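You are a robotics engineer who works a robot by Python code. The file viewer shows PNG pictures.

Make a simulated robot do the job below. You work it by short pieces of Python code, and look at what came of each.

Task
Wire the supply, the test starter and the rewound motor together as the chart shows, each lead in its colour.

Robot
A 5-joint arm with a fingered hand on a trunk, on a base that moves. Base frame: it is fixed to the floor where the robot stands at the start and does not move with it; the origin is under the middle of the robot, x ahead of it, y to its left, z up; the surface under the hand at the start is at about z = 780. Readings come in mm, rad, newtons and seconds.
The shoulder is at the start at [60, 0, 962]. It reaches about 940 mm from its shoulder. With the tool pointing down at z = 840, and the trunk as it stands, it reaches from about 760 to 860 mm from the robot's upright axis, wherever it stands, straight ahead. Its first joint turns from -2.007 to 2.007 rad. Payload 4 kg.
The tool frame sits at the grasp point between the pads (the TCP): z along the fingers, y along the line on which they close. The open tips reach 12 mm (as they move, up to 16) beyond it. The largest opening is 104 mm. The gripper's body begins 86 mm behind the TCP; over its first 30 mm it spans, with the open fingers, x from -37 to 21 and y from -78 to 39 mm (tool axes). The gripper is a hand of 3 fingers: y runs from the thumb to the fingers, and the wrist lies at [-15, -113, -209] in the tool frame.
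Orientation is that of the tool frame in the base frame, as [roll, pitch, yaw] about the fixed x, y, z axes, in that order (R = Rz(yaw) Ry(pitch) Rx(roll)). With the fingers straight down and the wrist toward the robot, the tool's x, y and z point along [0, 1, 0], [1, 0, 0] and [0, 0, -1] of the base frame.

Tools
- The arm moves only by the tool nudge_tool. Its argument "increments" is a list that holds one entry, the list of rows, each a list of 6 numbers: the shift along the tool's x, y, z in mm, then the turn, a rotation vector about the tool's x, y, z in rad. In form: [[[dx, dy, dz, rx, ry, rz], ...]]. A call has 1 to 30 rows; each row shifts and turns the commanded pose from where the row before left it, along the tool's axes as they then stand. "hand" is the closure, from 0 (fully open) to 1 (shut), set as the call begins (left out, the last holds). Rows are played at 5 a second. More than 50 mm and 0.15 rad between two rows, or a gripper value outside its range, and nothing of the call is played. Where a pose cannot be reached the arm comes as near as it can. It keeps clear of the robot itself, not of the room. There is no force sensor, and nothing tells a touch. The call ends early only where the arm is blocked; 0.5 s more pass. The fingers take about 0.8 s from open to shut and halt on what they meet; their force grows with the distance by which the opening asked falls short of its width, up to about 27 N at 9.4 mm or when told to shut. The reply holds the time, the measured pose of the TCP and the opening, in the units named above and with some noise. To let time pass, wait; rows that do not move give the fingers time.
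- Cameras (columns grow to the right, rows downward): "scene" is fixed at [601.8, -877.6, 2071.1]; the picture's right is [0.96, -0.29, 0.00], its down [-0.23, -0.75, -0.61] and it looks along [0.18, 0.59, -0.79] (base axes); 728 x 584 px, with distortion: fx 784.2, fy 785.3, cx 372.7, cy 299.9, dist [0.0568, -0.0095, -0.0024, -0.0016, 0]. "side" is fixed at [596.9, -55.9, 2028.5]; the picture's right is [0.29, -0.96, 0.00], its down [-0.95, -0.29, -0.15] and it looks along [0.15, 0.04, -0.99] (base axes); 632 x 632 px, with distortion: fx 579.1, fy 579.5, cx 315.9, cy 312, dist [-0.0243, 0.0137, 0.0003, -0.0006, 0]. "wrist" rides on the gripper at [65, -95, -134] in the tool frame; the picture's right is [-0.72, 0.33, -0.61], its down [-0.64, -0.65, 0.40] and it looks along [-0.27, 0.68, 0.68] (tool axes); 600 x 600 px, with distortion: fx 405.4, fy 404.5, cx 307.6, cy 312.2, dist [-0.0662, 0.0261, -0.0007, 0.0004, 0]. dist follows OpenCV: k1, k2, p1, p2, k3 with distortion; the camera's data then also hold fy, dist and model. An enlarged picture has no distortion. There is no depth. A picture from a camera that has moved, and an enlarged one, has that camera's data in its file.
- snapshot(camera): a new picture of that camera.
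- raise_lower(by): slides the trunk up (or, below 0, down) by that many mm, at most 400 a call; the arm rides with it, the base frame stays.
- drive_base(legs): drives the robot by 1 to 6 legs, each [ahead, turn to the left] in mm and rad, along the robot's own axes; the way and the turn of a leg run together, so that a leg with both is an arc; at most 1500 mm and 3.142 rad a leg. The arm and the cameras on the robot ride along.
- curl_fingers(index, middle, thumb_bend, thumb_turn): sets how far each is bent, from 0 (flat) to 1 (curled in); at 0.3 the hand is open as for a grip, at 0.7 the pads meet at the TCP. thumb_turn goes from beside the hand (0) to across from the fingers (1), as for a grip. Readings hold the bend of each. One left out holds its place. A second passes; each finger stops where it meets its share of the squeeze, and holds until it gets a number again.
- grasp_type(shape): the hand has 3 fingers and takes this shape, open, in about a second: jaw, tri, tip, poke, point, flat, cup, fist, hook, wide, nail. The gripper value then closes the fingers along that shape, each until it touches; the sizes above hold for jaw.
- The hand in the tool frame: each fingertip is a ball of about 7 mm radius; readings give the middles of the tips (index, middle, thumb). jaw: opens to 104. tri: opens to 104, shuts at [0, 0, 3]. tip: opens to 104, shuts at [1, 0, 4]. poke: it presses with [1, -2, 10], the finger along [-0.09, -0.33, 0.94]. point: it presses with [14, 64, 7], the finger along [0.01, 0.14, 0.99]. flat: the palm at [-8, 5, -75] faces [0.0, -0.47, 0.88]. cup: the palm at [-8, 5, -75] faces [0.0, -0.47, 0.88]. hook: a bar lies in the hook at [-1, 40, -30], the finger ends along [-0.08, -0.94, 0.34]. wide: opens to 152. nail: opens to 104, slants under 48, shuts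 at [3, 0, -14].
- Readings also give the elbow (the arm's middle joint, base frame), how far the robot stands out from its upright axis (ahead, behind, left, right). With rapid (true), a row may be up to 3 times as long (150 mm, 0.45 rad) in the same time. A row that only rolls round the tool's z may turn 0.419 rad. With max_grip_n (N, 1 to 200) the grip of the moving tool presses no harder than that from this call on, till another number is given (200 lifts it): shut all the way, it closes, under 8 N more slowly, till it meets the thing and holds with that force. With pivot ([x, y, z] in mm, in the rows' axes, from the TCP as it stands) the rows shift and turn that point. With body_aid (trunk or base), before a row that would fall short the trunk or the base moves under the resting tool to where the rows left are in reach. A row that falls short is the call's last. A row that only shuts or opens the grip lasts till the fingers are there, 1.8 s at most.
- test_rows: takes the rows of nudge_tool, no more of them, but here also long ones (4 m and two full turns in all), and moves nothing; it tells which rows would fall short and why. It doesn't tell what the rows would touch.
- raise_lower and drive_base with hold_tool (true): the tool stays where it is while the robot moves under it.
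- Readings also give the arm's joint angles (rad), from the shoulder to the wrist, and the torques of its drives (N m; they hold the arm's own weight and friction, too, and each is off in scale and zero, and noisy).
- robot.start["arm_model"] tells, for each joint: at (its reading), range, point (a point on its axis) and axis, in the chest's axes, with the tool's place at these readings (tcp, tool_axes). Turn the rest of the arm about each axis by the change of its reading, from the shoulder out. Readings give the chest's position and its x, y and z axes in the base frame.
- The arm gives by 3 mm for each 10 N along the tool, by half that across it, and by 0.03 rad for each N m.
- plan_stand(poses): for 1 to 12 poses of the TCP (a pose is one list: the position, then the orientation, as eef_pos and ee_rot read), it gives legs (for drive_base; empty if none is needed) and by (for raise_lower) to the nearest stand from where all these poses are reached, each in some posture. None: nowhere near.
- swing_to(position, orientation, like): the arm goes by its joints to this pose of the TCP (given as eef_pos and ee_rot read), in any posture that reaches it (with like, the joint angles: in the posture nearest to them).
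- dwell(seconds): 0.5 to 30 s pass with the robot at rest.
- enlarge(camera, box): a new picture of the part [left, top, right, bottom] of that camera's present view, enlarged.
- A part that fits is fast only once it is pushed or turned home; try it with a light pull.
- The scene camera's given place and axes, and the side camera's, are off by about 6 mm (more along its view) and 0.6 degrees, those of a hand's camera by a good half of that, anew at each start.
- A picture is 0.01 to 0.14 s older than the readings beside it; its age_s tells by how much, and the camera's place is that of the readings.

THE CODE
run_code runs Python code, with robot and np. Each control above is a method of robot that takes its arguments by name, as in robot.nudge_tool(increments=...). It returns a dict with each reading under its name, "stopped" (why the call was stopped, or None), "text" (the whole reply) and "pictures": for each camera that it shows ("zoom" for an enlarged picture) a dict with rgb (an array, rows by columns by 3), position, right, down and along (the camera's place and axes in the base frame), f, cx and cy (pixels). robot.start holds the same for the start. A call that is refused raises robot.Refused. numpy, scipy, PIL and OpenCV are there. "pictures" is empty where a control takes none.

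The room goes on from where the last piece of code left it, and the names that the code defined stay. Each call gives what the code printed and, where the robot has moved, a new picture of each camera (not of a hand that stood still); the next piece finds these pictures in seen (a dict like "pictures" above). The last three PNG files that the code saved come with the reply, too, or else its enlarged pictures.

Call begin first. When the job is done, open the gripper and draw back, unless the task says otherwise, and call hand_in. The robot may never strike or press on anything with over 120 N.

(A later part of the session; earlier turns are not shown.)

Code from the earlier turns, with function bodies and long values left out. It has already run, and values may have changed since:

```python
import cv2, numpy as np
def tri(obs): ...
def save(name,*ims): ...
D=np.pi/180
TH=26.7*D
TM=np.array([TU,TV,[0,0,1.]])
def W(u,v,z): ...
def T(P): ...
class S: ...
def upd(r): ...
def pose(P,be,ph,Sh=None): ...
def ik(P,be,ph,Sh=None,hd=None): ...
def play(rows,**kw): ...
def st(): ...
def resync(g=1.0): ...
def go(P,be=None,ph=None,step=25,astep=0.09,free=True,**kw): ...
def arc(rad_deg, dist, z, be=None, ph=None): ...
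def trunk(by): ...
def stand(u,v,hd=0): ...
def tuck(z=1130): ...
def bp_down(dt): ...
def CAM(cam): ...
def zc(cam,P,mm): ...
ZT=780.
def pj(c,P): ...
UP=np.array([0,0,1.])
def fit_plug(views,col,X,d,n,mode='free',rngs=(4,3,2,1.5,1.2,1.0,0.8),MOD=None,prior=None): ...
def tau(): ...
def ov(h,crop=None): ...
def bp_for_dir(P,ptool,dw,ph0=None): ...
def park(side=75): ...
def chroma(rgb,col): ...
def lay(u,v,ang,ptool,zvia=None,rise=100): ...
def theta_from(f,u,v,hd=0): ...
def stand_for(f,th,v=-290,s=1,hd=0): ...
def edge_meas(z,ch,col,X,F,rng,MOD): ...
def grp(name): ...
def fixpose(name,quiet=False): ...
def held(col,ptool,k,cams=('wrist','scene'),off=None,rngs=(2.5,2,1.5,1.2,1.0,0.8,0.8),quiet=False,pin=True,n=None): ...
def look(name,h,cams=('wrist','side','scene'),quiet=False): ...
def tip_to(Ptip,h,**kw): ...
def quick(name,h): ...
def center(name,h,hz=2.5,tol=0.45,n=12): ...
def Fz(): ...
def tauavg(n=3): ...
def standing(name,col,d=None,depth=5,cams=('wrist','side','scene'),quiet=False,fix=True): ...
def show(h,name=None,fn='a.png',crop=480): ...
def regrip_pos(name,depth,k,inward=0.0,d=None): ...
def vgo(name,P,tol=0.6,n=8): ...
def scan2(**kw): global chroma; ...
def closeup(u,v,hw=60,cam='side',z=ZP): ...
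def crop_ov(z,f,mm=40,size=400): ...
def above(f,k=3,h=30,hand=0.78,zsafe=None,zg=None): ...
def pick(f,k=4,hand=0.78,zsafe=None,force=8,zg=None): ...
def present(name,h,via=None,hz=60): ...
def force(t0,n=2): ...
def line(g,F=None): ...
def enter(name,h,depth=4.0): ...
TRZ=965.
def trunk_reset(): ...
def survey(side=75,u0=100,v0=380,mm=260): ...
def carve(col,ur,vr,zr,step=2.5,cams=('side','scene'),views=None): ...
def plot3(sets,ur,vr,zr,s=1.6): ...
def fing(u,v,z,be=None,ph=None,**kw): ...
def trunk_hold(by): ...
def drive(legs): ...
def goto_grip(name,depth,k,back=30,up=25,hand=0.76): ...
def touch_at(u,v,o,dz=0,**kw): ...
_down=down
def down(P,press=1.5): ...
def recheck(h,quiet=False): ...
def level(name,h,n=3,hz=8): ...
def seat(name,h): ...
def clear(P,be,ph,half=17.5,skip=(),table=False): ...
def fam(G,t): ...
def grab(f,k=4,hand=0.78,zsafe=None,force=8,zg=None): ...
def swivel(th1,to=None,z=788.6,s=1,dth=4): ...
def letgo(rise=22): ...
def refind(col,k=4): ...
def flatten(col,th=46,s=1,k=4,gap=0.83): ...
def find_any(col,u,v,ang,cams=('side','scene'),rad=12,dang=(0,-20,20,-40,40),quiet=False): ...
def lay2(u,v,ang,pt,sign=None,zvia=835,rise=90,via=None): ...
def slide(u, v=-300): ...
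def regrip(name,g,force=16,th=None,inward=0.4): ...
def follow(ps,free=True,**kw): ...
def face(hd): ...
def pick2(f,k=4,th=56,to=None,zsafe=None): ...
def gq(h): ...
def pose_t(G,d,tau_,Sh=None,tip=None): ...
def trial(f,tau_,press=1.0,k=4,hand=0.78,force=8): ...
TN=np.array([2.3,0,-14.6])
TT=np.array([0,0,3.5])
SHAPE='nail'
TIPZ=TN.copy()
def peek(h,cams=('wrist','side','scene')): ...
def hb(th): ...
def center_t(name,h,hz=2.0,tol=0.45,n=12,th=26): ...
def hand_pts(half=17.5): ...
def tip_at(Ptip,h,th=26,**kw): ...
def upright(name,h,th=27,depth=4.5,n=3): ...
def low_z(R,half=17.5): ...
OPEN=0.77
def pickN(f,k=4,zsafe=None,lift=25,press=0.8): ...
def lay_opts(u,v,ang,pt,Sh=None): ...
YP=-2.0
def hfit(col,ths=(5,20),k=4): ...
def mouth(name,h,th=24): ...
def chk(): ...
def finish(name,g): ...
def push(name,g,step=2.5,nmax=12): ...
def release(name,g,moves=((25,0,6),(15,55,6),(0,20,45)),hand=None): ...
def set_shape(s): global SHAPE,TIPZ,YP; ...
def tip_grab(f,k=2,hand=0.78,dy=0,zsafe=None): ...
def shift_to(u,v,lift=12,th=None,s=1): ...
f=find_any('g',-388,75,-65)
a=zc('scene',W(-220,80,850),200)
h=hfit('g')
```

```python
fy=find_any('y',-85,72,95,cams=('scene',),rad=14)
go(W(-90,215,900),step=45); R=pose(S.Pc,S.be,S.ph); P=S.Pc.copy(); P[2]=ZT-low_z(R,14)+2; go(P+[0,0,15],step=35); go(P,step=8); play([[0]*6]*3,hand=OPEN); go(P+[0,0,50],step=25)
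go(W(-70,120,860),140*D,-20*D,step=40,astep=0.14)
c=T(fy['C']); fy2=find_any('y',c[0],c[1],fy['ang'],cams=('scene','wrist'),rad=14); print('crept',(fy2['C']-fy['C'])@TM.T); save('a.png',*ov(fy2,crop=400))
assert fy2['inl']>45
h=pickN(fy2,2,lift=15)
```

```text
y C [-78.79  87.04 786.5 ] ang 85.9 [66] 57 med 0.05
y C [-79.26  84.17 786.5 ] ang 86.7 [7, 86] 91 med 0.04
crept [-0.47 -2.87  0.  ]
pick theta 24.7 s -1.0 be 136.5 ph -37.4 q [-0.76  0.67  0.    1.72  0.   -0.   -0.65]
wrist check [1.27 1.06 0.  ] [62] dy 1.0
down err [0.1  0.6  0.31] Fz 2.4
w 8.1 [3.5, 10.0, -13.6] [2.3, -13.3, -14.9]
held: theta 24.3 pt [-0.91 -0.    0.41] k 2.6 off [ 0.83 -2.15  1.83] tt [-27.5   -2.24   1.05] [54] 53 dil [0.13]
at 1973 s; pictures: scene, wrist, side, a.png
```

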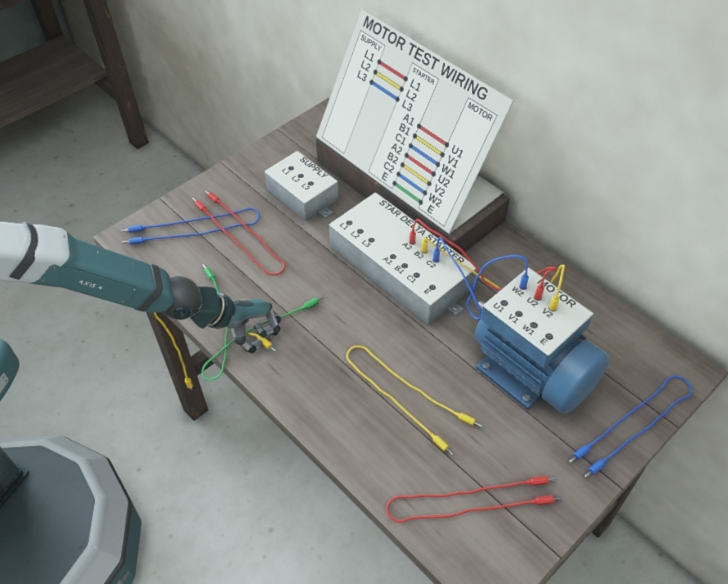

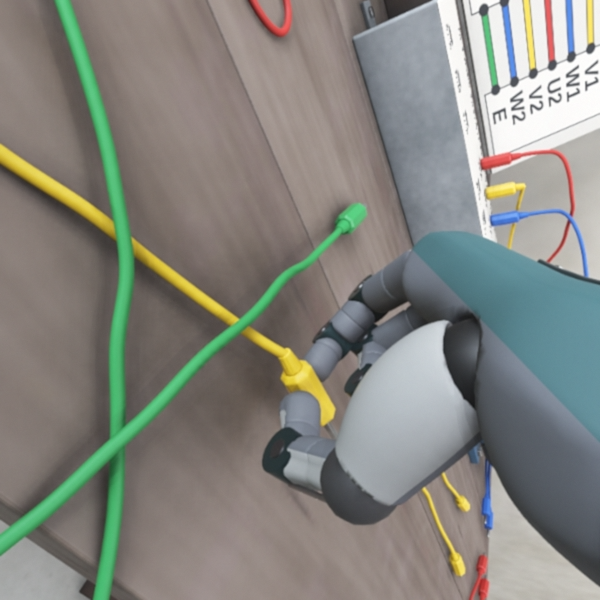

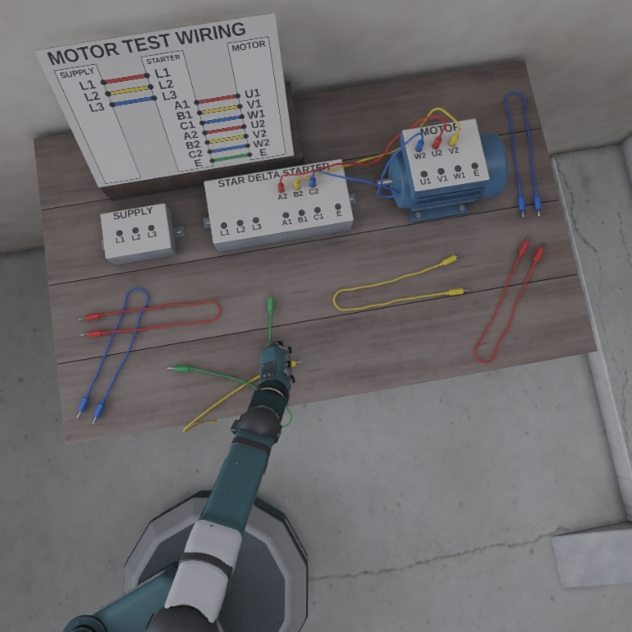

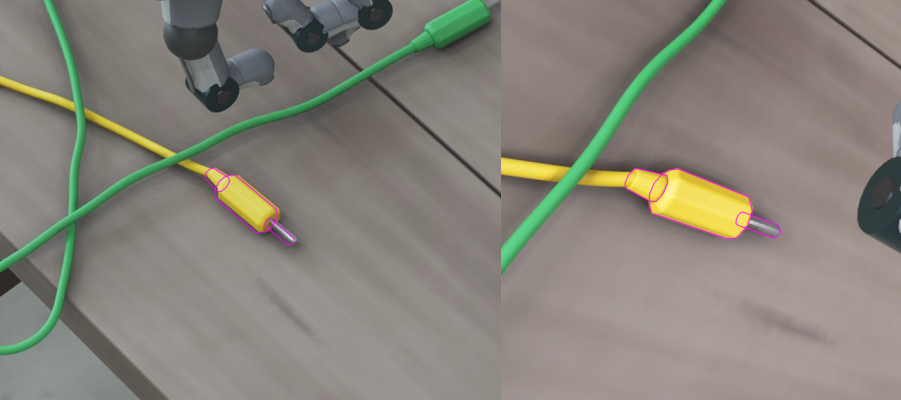

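```python
go(W(20,100,S.Pc[2]),step=10); a=zc('scene',W(-150,60,760),230); chk()
R=pose(S.Pc,S.be,S.ph); dn=R.T@(-UP); t=np.arctan2(dn[0],dn[2]); P,be,ph=fam(W(165,115,802),t); go(P,be,ph,step=10); chk()
save('a.png',a,zc('scene',W(-100,60,760),260))
```

```text
at 1980 s; pictures: scene, wrist, side, a.png
```

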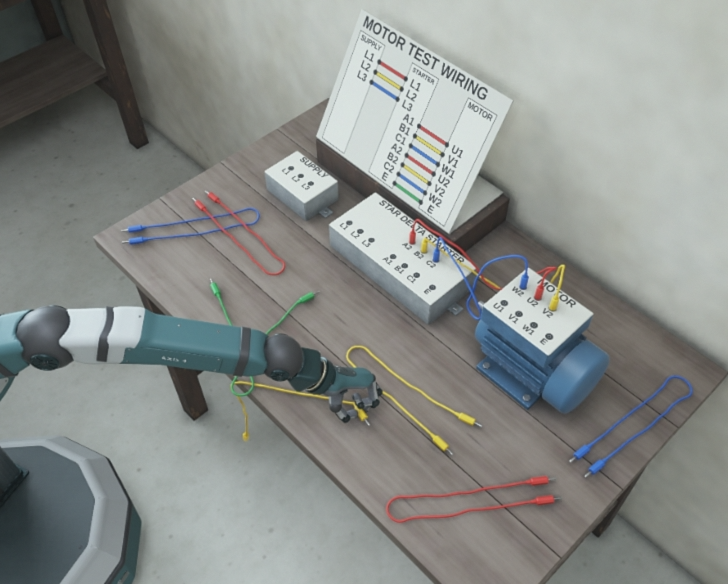

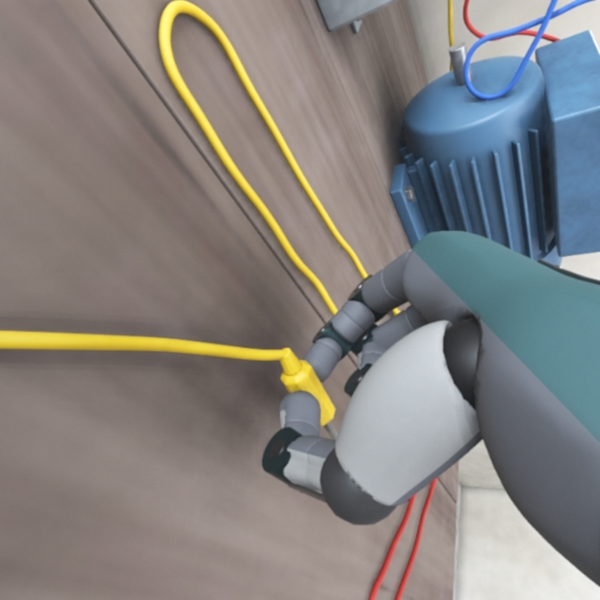

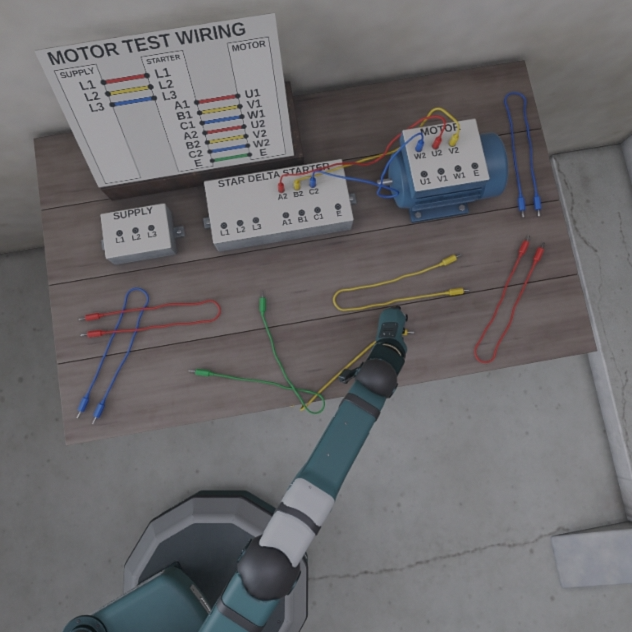

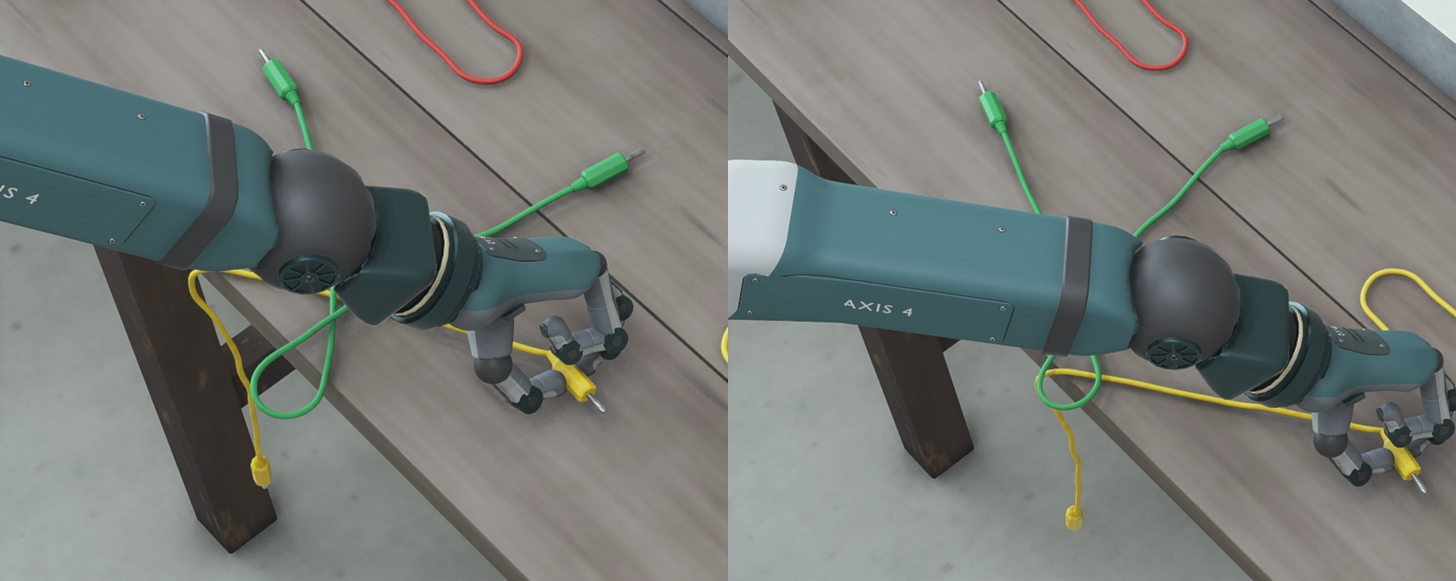

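```python
go(W(165,85,812),step=10); drive([[60,0]]); a=zc('side',W(0,60,780),200); drive([[60,0]]); chk(); st()
save('a.png',a,zc('side',W(50,60,780),200),zc('scene',W(50,30,740),230))
```

```text
TCP(uvz) [277.75 127.61 813.2 ] radial 42.1 be 136.6 ph -37.2 w 8.2 q [-0.48  1.    0.98  0.41 -0.65] base [-309.46 -467.28  964.6 ] hd 69.9 t 1987.2
at 1988 s; pictures: scene, wrist, side, a.png
```

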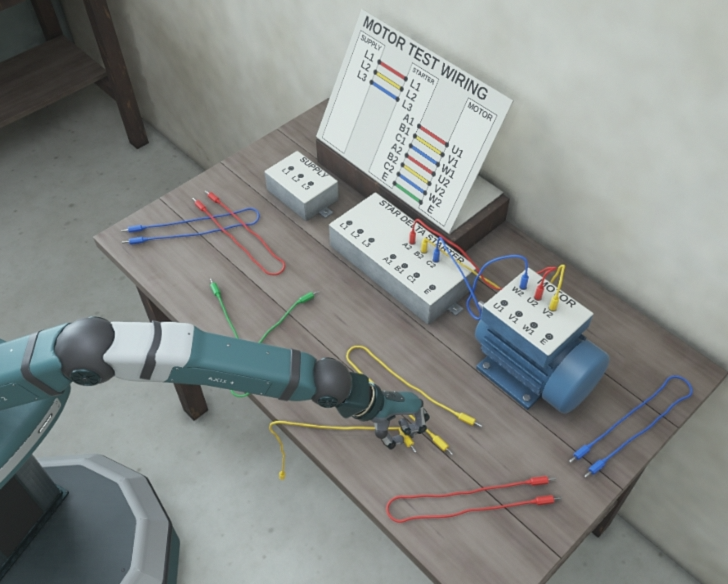

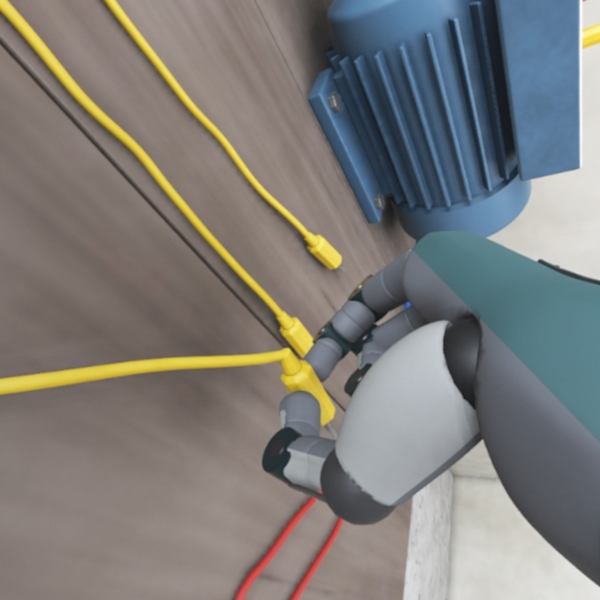

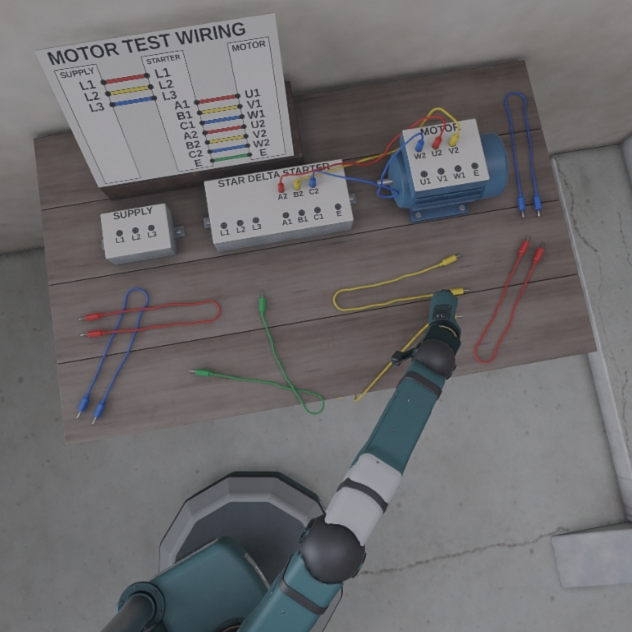

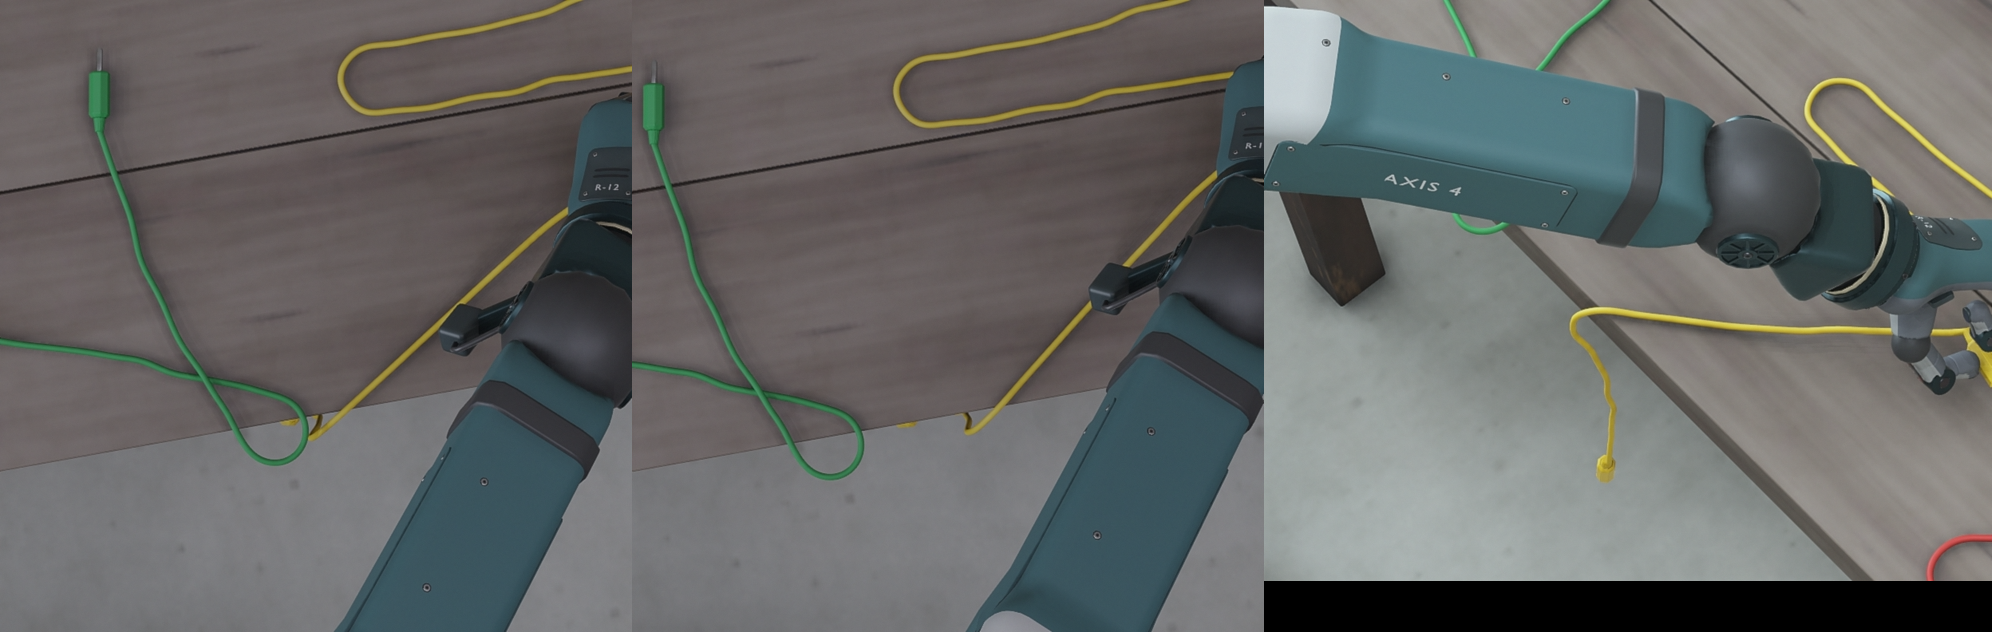

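```python
go(W(190,50,930),*hb(30),step=15); chk(); go(W(100,-50,1060),*hb(15),step=15); chk(); trunk(200); chk(); a=zc('scene',W(80,-30,800),260)
go(W(90,-60,1440),step=15); chk(); upd(robot.dwell(seconds=1.5))
save('a.png',a,zc('scene',W(90,-40,900),260))
```

```text
at 2004 s; pictures: scene, wrist, side, a.png
```

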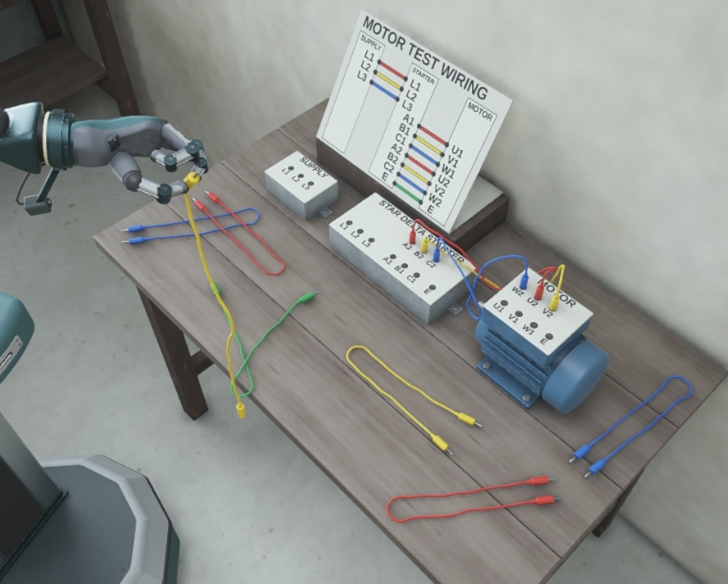

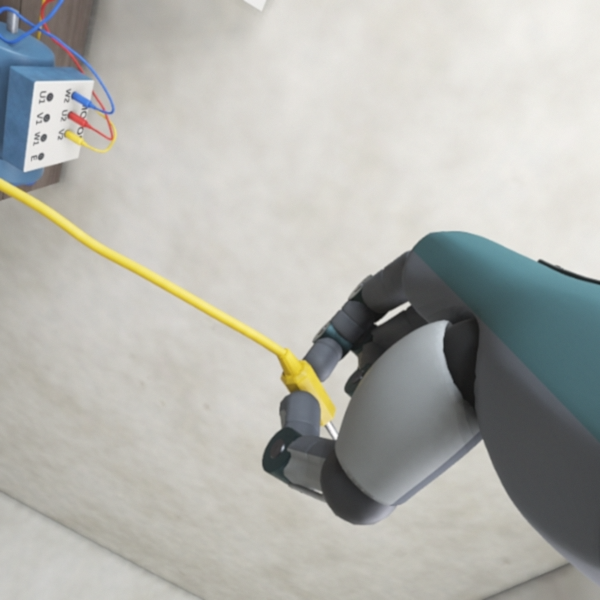

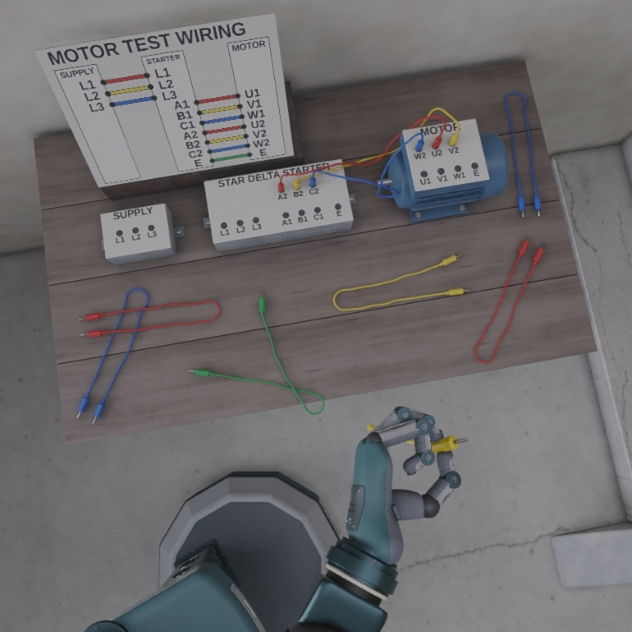

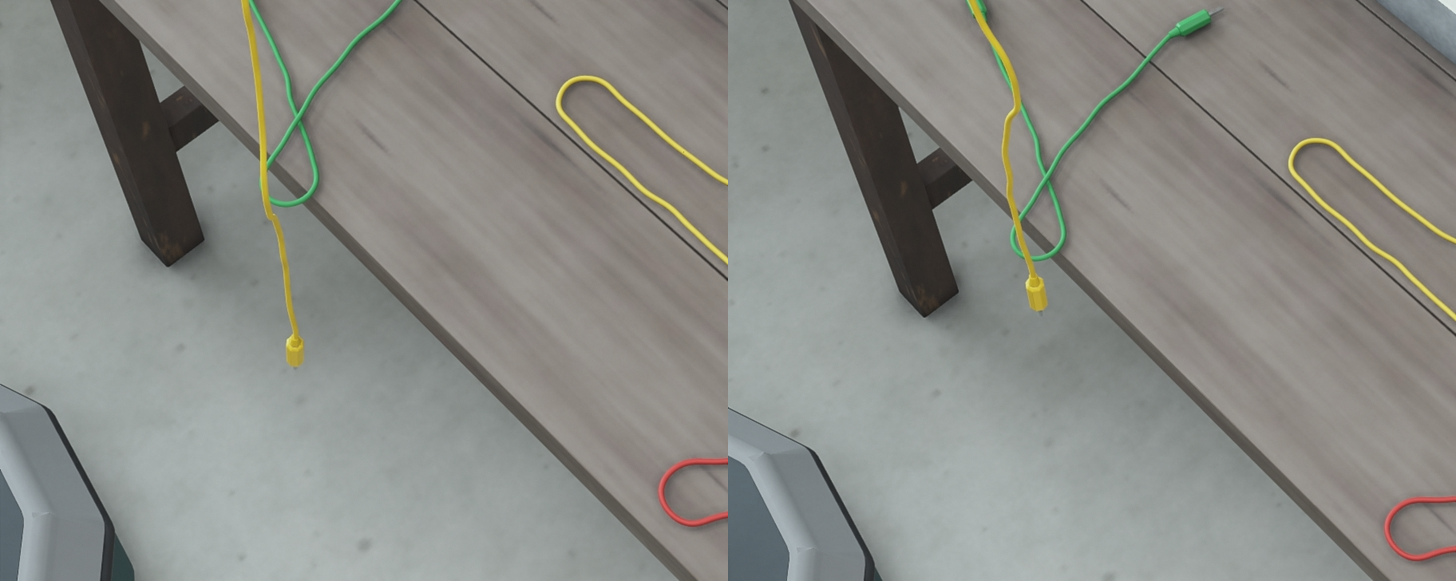

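```python
def hang_plug(col,guess):
    G=carve(col,(guess[0]-70,guess[0]+70),(guess[1]-70,guess[1]+70),(guess[2]-90,guess[2]+70),step=2.5)
    lo=G[G[:,2]<G[:,2].min()+25]; return lo.mean(0),G[:,2].min()
Pl,r_=tri([(CAM('scene'),np.array([[241.,411.]])),(CAM('side'),np.array([[371.,428.]]))]); print(T(Pl),r_,T(S.Pc+S.R@TIPZ))
go(W(-20,-40,1440),step=12); drive([[160,0]]); go(W(30,40,1440),step=12); drive([[160,0]]); go(W(75,110,1440),step=12); upd(robot.dwell(seconds=2)); chk(); st()
save('a.png',zc('scene',W(60,100,850),120),zc('side',W(60,100,850),120))
```

```text
[ 62.14 -68.81 894.08] [0.7812434899573989, 0.7812434899571928] [  75.61  -63.71 1441.92]
Traceback (most recent call last):
  File "code159", line 5, in <module>
    go(W(-20,-40,1440),step=12); drive([[160,0]]); go(W(30,40,1440),step=12); drive([[160,0]]); go(W(75,110,1440),step=12); upd(robot.dwell(seconds=2)); chk(); st()
    ~~^^^^^^^^^^^^^^^^^^^^^^^^^
  File "code9", line 31, in go
    return follow(path(P,be,ph,step,astep),free,**kw)
                  ~~~~^^^^^^^^^^^^^^^^^^^^
  File "code9", line 15, in path
    if not okq(q,0.0): raise Exception('unreachable %s %s'%(T(Pi),q))
                       ^^^^^^^^^^^^^^^^^^^^^^^^^^^^^^^^^^^^^^^^^^^^^^
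Exception: unreachable [  78.88  -58.13 1440.35] [-0.58 -0.33  0.    1.96  0.    0.14 -1.41]
at 2004 s; pictures: none, as the robot has not moved
```

```python
go(W(60,100,1420),step=12); drive([[150,0]]); go(W(85,115,1400),step=10); upd(robot.dwell(seconds=2)); chk(); st()
go(W(80,112,1360),step=8); a=zc('scene',W(80,100,820),110)
go(W(115,108,1340),step=6); go(W(150,104,1305),step=8); go(W(185,100,1265),step=10); b=zc('scene',W(120,100,820),140)
save('a.png',a,b)
```

```text
TCP(uvz) [  86.41  115.71 1401.8 ] radial 17.9 be 101.9 ph -81.1 w 8.2 q [-0.91 -0.21  1.98  0.01 -1.42] base [-169.45 -416.58 1164.3 ] hd 70.0 t 2015.2
at 2022 s; pictures: scene, wrist, side, a.png
```

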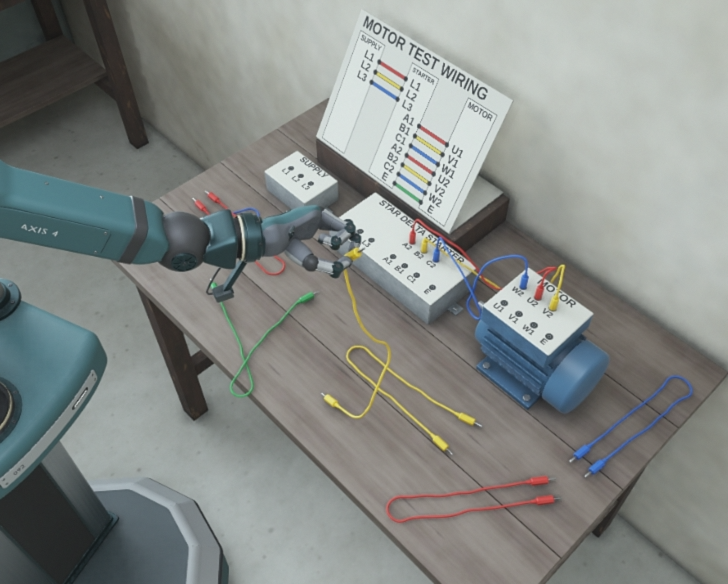

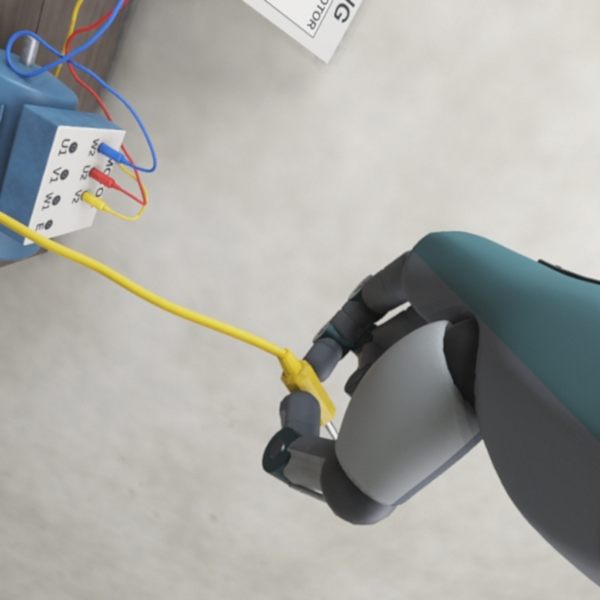

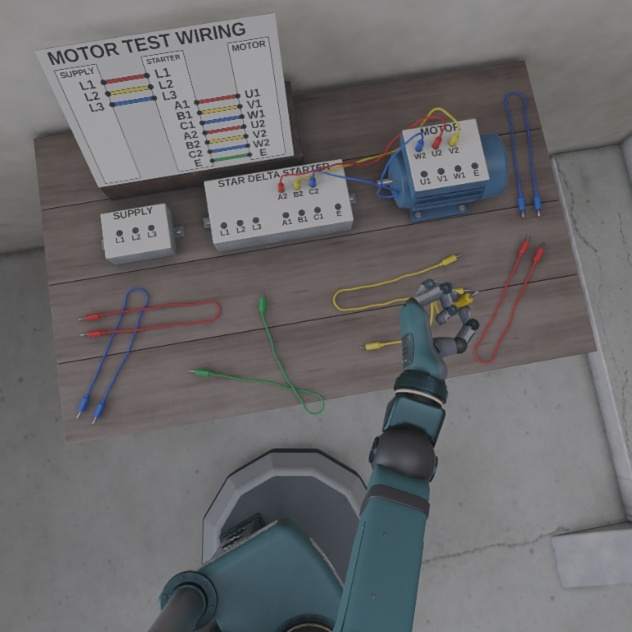

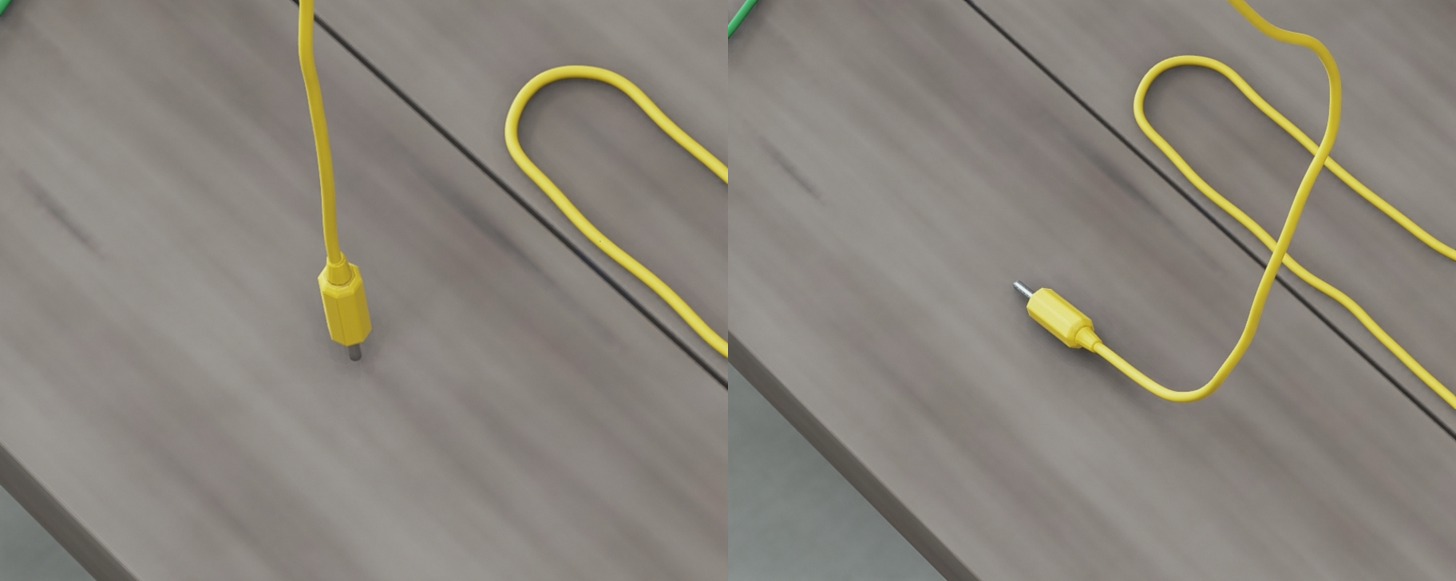

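```python
go(W(270,95,1200),step=14); go(W(320,105,1170),step=14); trunk(-100); go(W(370,160,1040),step=14); trunk(TRZ-S.C[2]); resync(0.5)
P,be,ph=fam(W(392,245,860),35*D); print(ik(P,be,ph),clear(P,be,ph)); go(P,be,ph,step=12); R=pose(P,be,ph); P[2]=ZT-low_z(R,14)+2; print(clear(P,be,ph)); go(P+[0,0,12],step=12); go(P,step=5); chk()
play([[0]*6]*3,hand=OPEN); go(P+[0,0,60],step=12); go(W(200,100,1000),135*D,0); arc(0,480,1130,135*D,0)
fd,im=scan2(); print(fd); save('b.png',im)
```

```text
[-0.56  1.07  0.    0.78  0.    0.43 -0.86] [('motor', 51.0, 4), ('tbox', 53.4, 4), ('foot', 90.5, 2)]
[('foot', 44.7, 4), ('motor', 53.3, 4), ('tbox', 81.2, 5)]
[('r', 337.6, 526.7, -143.0), ('r', -31.1, 480.4, -178.0), ('r', 477.3, 251.2, 37.0), ('r', -478.4, 259.0, -90.0), ('r', 506.1, 230.1, 37.0), ('r', -477.8, 221.5, -86.0), ('y', 377.1, 526.6, -142.0), ('y', 5.5, 480.5, -169.0), ('y', 404.3, 259.9, 104.0), ('y', 307.0, 179.0, 94.0), ('y', 106.7, 18.5, -88.0), ('g', -113.9, 222.3, 9.0), ('g', -261.0, 99.3, -73.0), ('b', 296.7, 526.1, -148.0), ('b', 496.1, 353.0, -174.0), ('b', 531.8, 349.3, -173.0), ('b', -520.7, 76.3, -149.0), ('b', -489.4, 58.4, -147.0)]
at 2049 s; pictures: scene, wrist, side, b.png
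```

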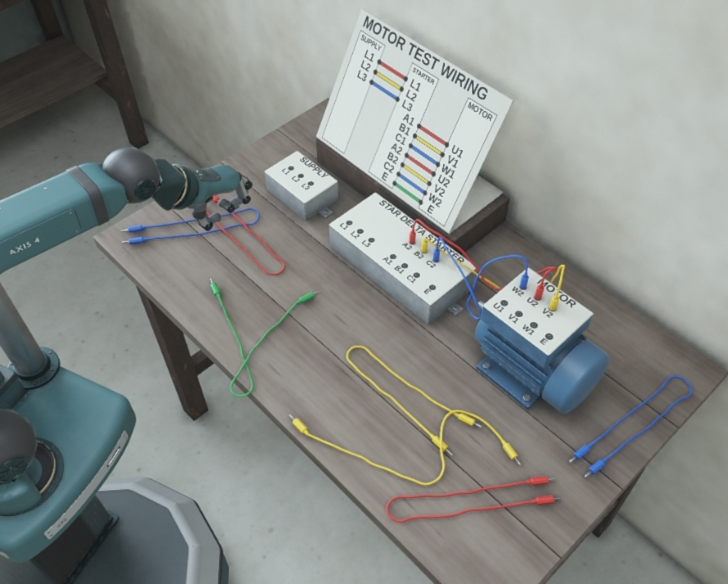

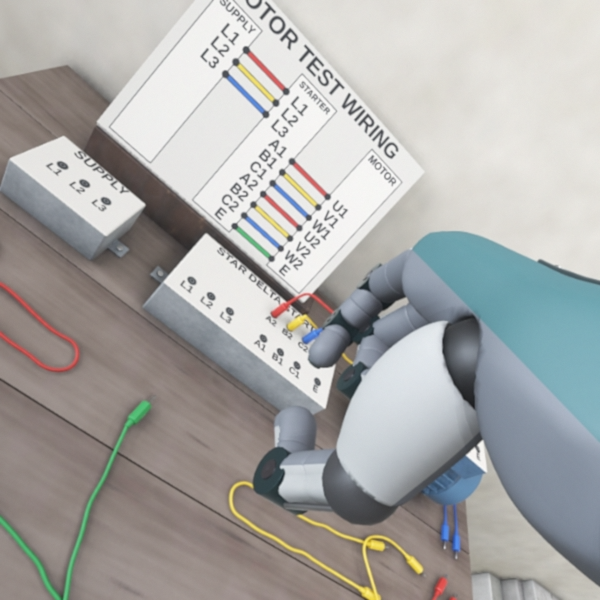

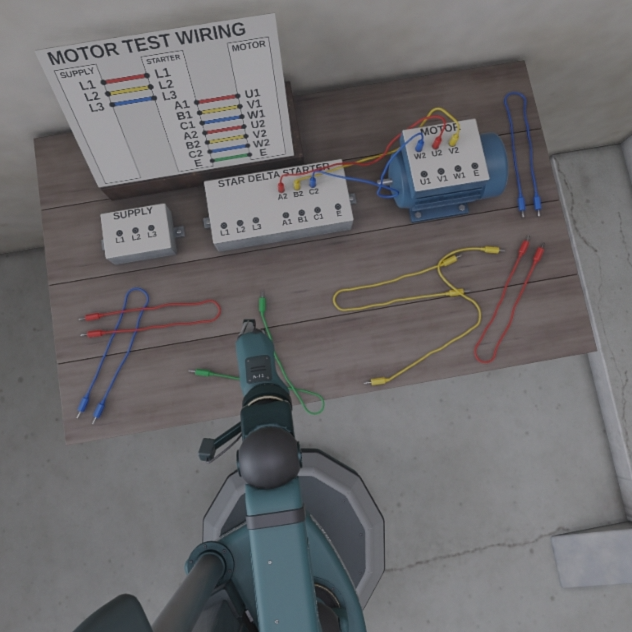

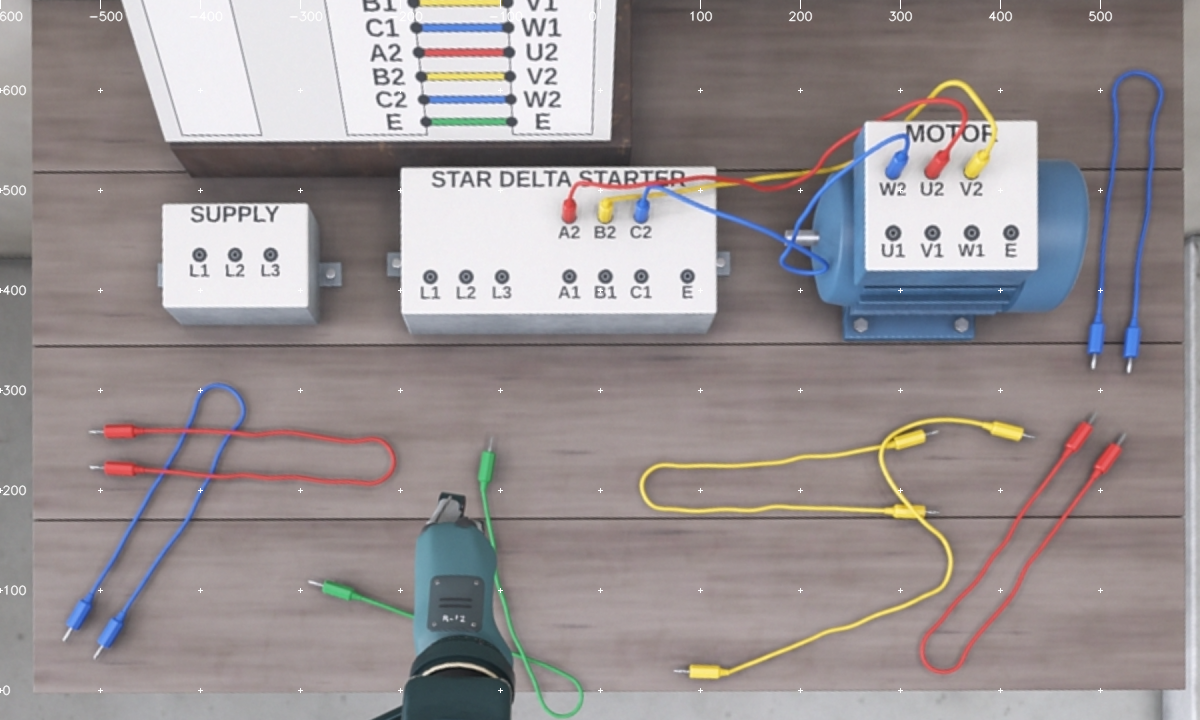

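```python
f=find_any('y',107,18,-88); go(W(100,40,900),140*D,-30*D,step=40,astep=0.13)
h=pickN(f,2,lift=10); R=pose(S.Pc,S.be,S.ph); dn=R.T@(-UP); P,be,ph=fam(W(85,90,798),-5*D); go(P,be,ph,step=8); go(P-[0,0,9],step=4); play([[0]*6]*3,hand=OPEN); go(P+[0,0,60],step=12)
go(W(0,120,1000),135*D,0); arc(20,480,1130,135*D,0); drive([[-80,0]]); face(45)
f=find_any('g',-261,99,-73); print(theta_from(f,*T(S.C)[:2],(TH-S.hd)/D))
go(W(-230,110,950),135*D,30*D,step=40,astep=0.13); h=pickN(f,4)
def up_pose(a=17): return bp_down([-np.cos(a*D),0,np.sin(a*D)])
go(W(-220,90,900),step=15); go(W(-170,90,1040),*up_pose(),step=15); chk(); a=zc('scene',W(-150,100,850),220)
trunk(200); go(W(-170,140,1330),step=15); chk(); go(W(-185,160,1410),step=10); upd(robot.dwell(seconds=2)); h=hfit('g')
save('a.png',a,zc('scene',W(-150,130,880),220))
```

```text
y C [104.49  12.56 786.5 ] ang -88.3 [78, 79] 154 med 0.03
pick theta -21.3 s 1.0 be 138.1 ph -33.0 q [-0.73  0.31  0.    2.35  0.   -0.25 -0.58]
wrist check [ 0.99 -3.03  0.  ] [48] dy -2.8
down err [-0.14  0.98 -0.54] Fz 2.7
w 8.1 [4.7, 6.5, -14.2] [1.6, -15.7, -14.1]
held: theta -19.6 pt [ 0.94 -0.   -0.34] k 0.0 off [ 1.56 -2.13  4.38] tt [ 33.1   -2.18 -20.65] [49] 48 dil [0.24]
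TCP(uvz) [-238.49   78.2  1131.9 ] radial -2.6 be 135.1 ph -0.1 w 24.4 q [-0.84 -0.16  1.78  0.73  0.  ] base [-244.19 -443.24  965.  ] hd 45.6 t 2079.1
g C [-261.2    99.38  786.5 ] ang -72.2 [84, 64] 142 med 0.08
(np.float64(17.063617684178173), np.float64(1.0), array([-0.86,  0.4 ,  0.  ,  2.24,  0.  , -0.2 ,  0.47]))
pick theta 16.7 s 1.0 be 139.9 ph 26.5 q [-0.85  0.39  0.    2.24  0.   -0.19  0.46]
wrist check [ 0.22 -0.72  0.  ] [63] dy -1.0
down err [ 0.2   0.77 -0.05] Fz 2.5
w 7.6 [4.2, 7.1, -12.5] [2.2, -15.9, -15.1]
held: theta 23.0 pt [ 0.92 -0.01  0.39] k 4.5 off [-1.95 -2.07  4.56] tt [33.02 -2.34  3.83] [58] 52 dil [0.09]
  held theta 9.8 y -0.08 k 3.4 out 5.0 w 7.9 55
at 2107 s; pictures: scene, wrist, side, a.png
```

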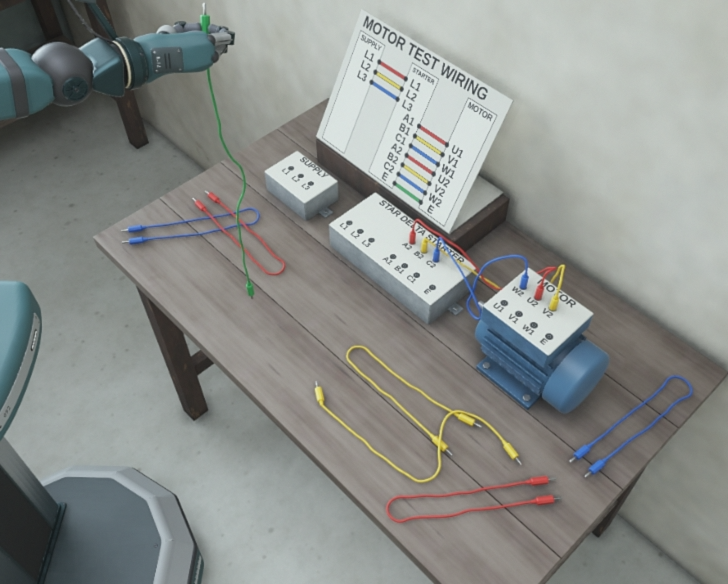

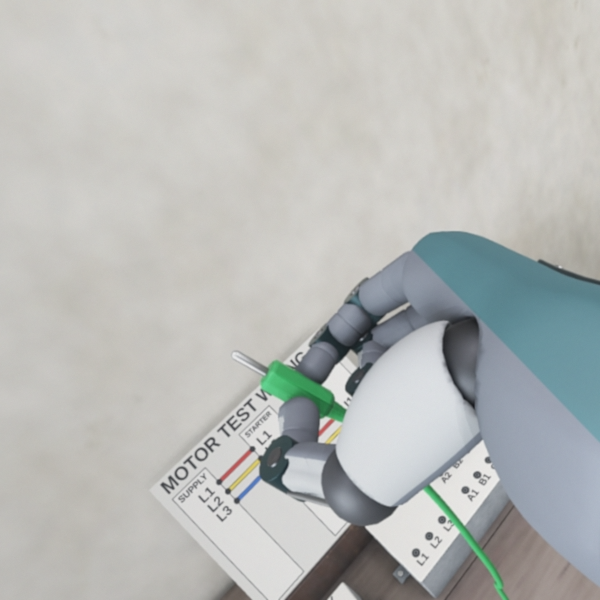

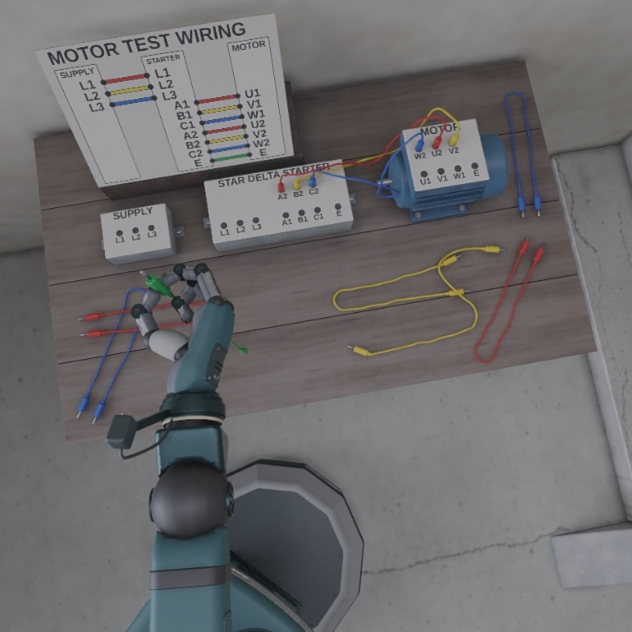

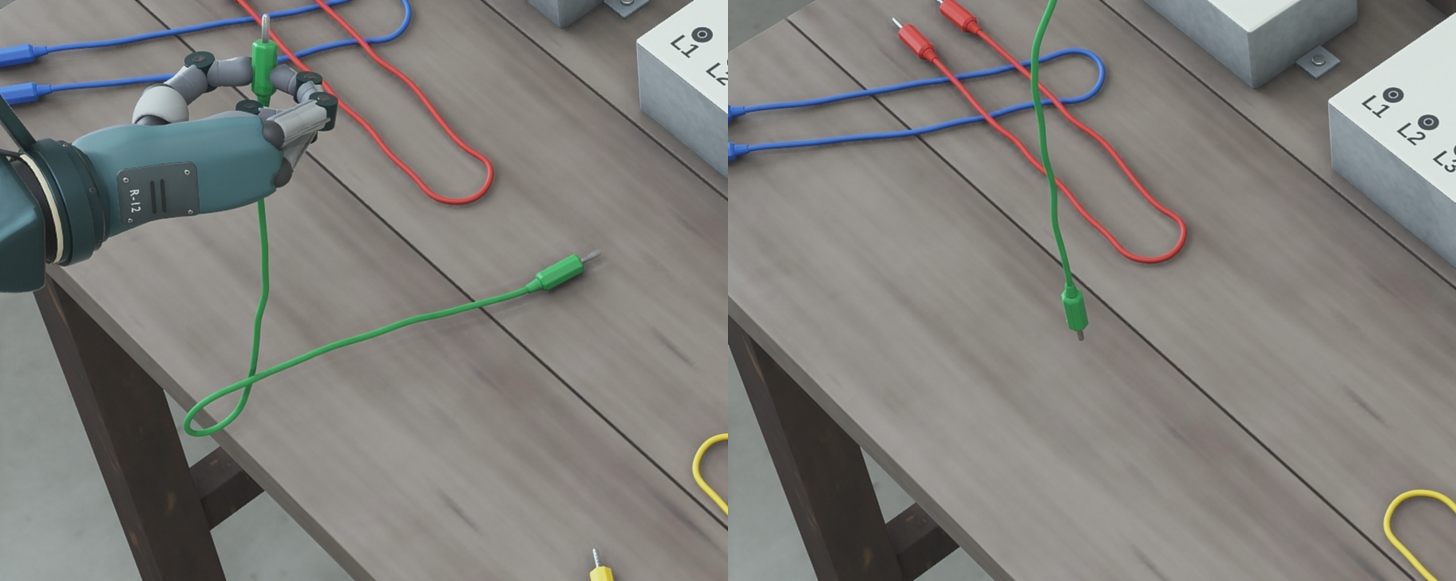

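```python
Pl,r_=tri([(CAM('scene'),np.array([[250.,289.]])),(CAM('side'),np.array([[244.,350.]]))]); o=T(S.Pc)-T(Pl); print(T(Pl),r_,o)
def lay_lower(u,v,o,ang=95):
    d=np.array([np.sin(ang*D),np.cos(ang*D)]); z0=780+31+o[2]
    for s_,dz,stp in ((0,6,10),(0,-3,5),(35,-20,6),(70,-55,8),(105,-95,10)):
        p=np.array([u,v])+o[:2]+s_*d; go(W(p[0],p[1],z0+dz),step=stp)
lay_lower(-185,160,o,85); a=zc('scene',W(-120,170,820),160)
go(W(-20,190,1210),step=14); trunk(TRZ-S.C[2]+80); go(W(10,220,1050),*hb(24),step=14,astep=0.1); chk(); trunk(TRZ-S.C[2]); resync(0.5); h=hfit('g')
save('a.png',a,zc('scene',W(-50,200,850),220))
```

```text
[-160.03  123.31  859.96] [0.7848008071584734, 0.7848008071583735] [-24.82  36.48 550.19]
  held theta 1.8 y 0.01 k 3.1 out 5.5 w 7.9 54
at 2129 s; pictures: scene, wrist, side, a.png
```

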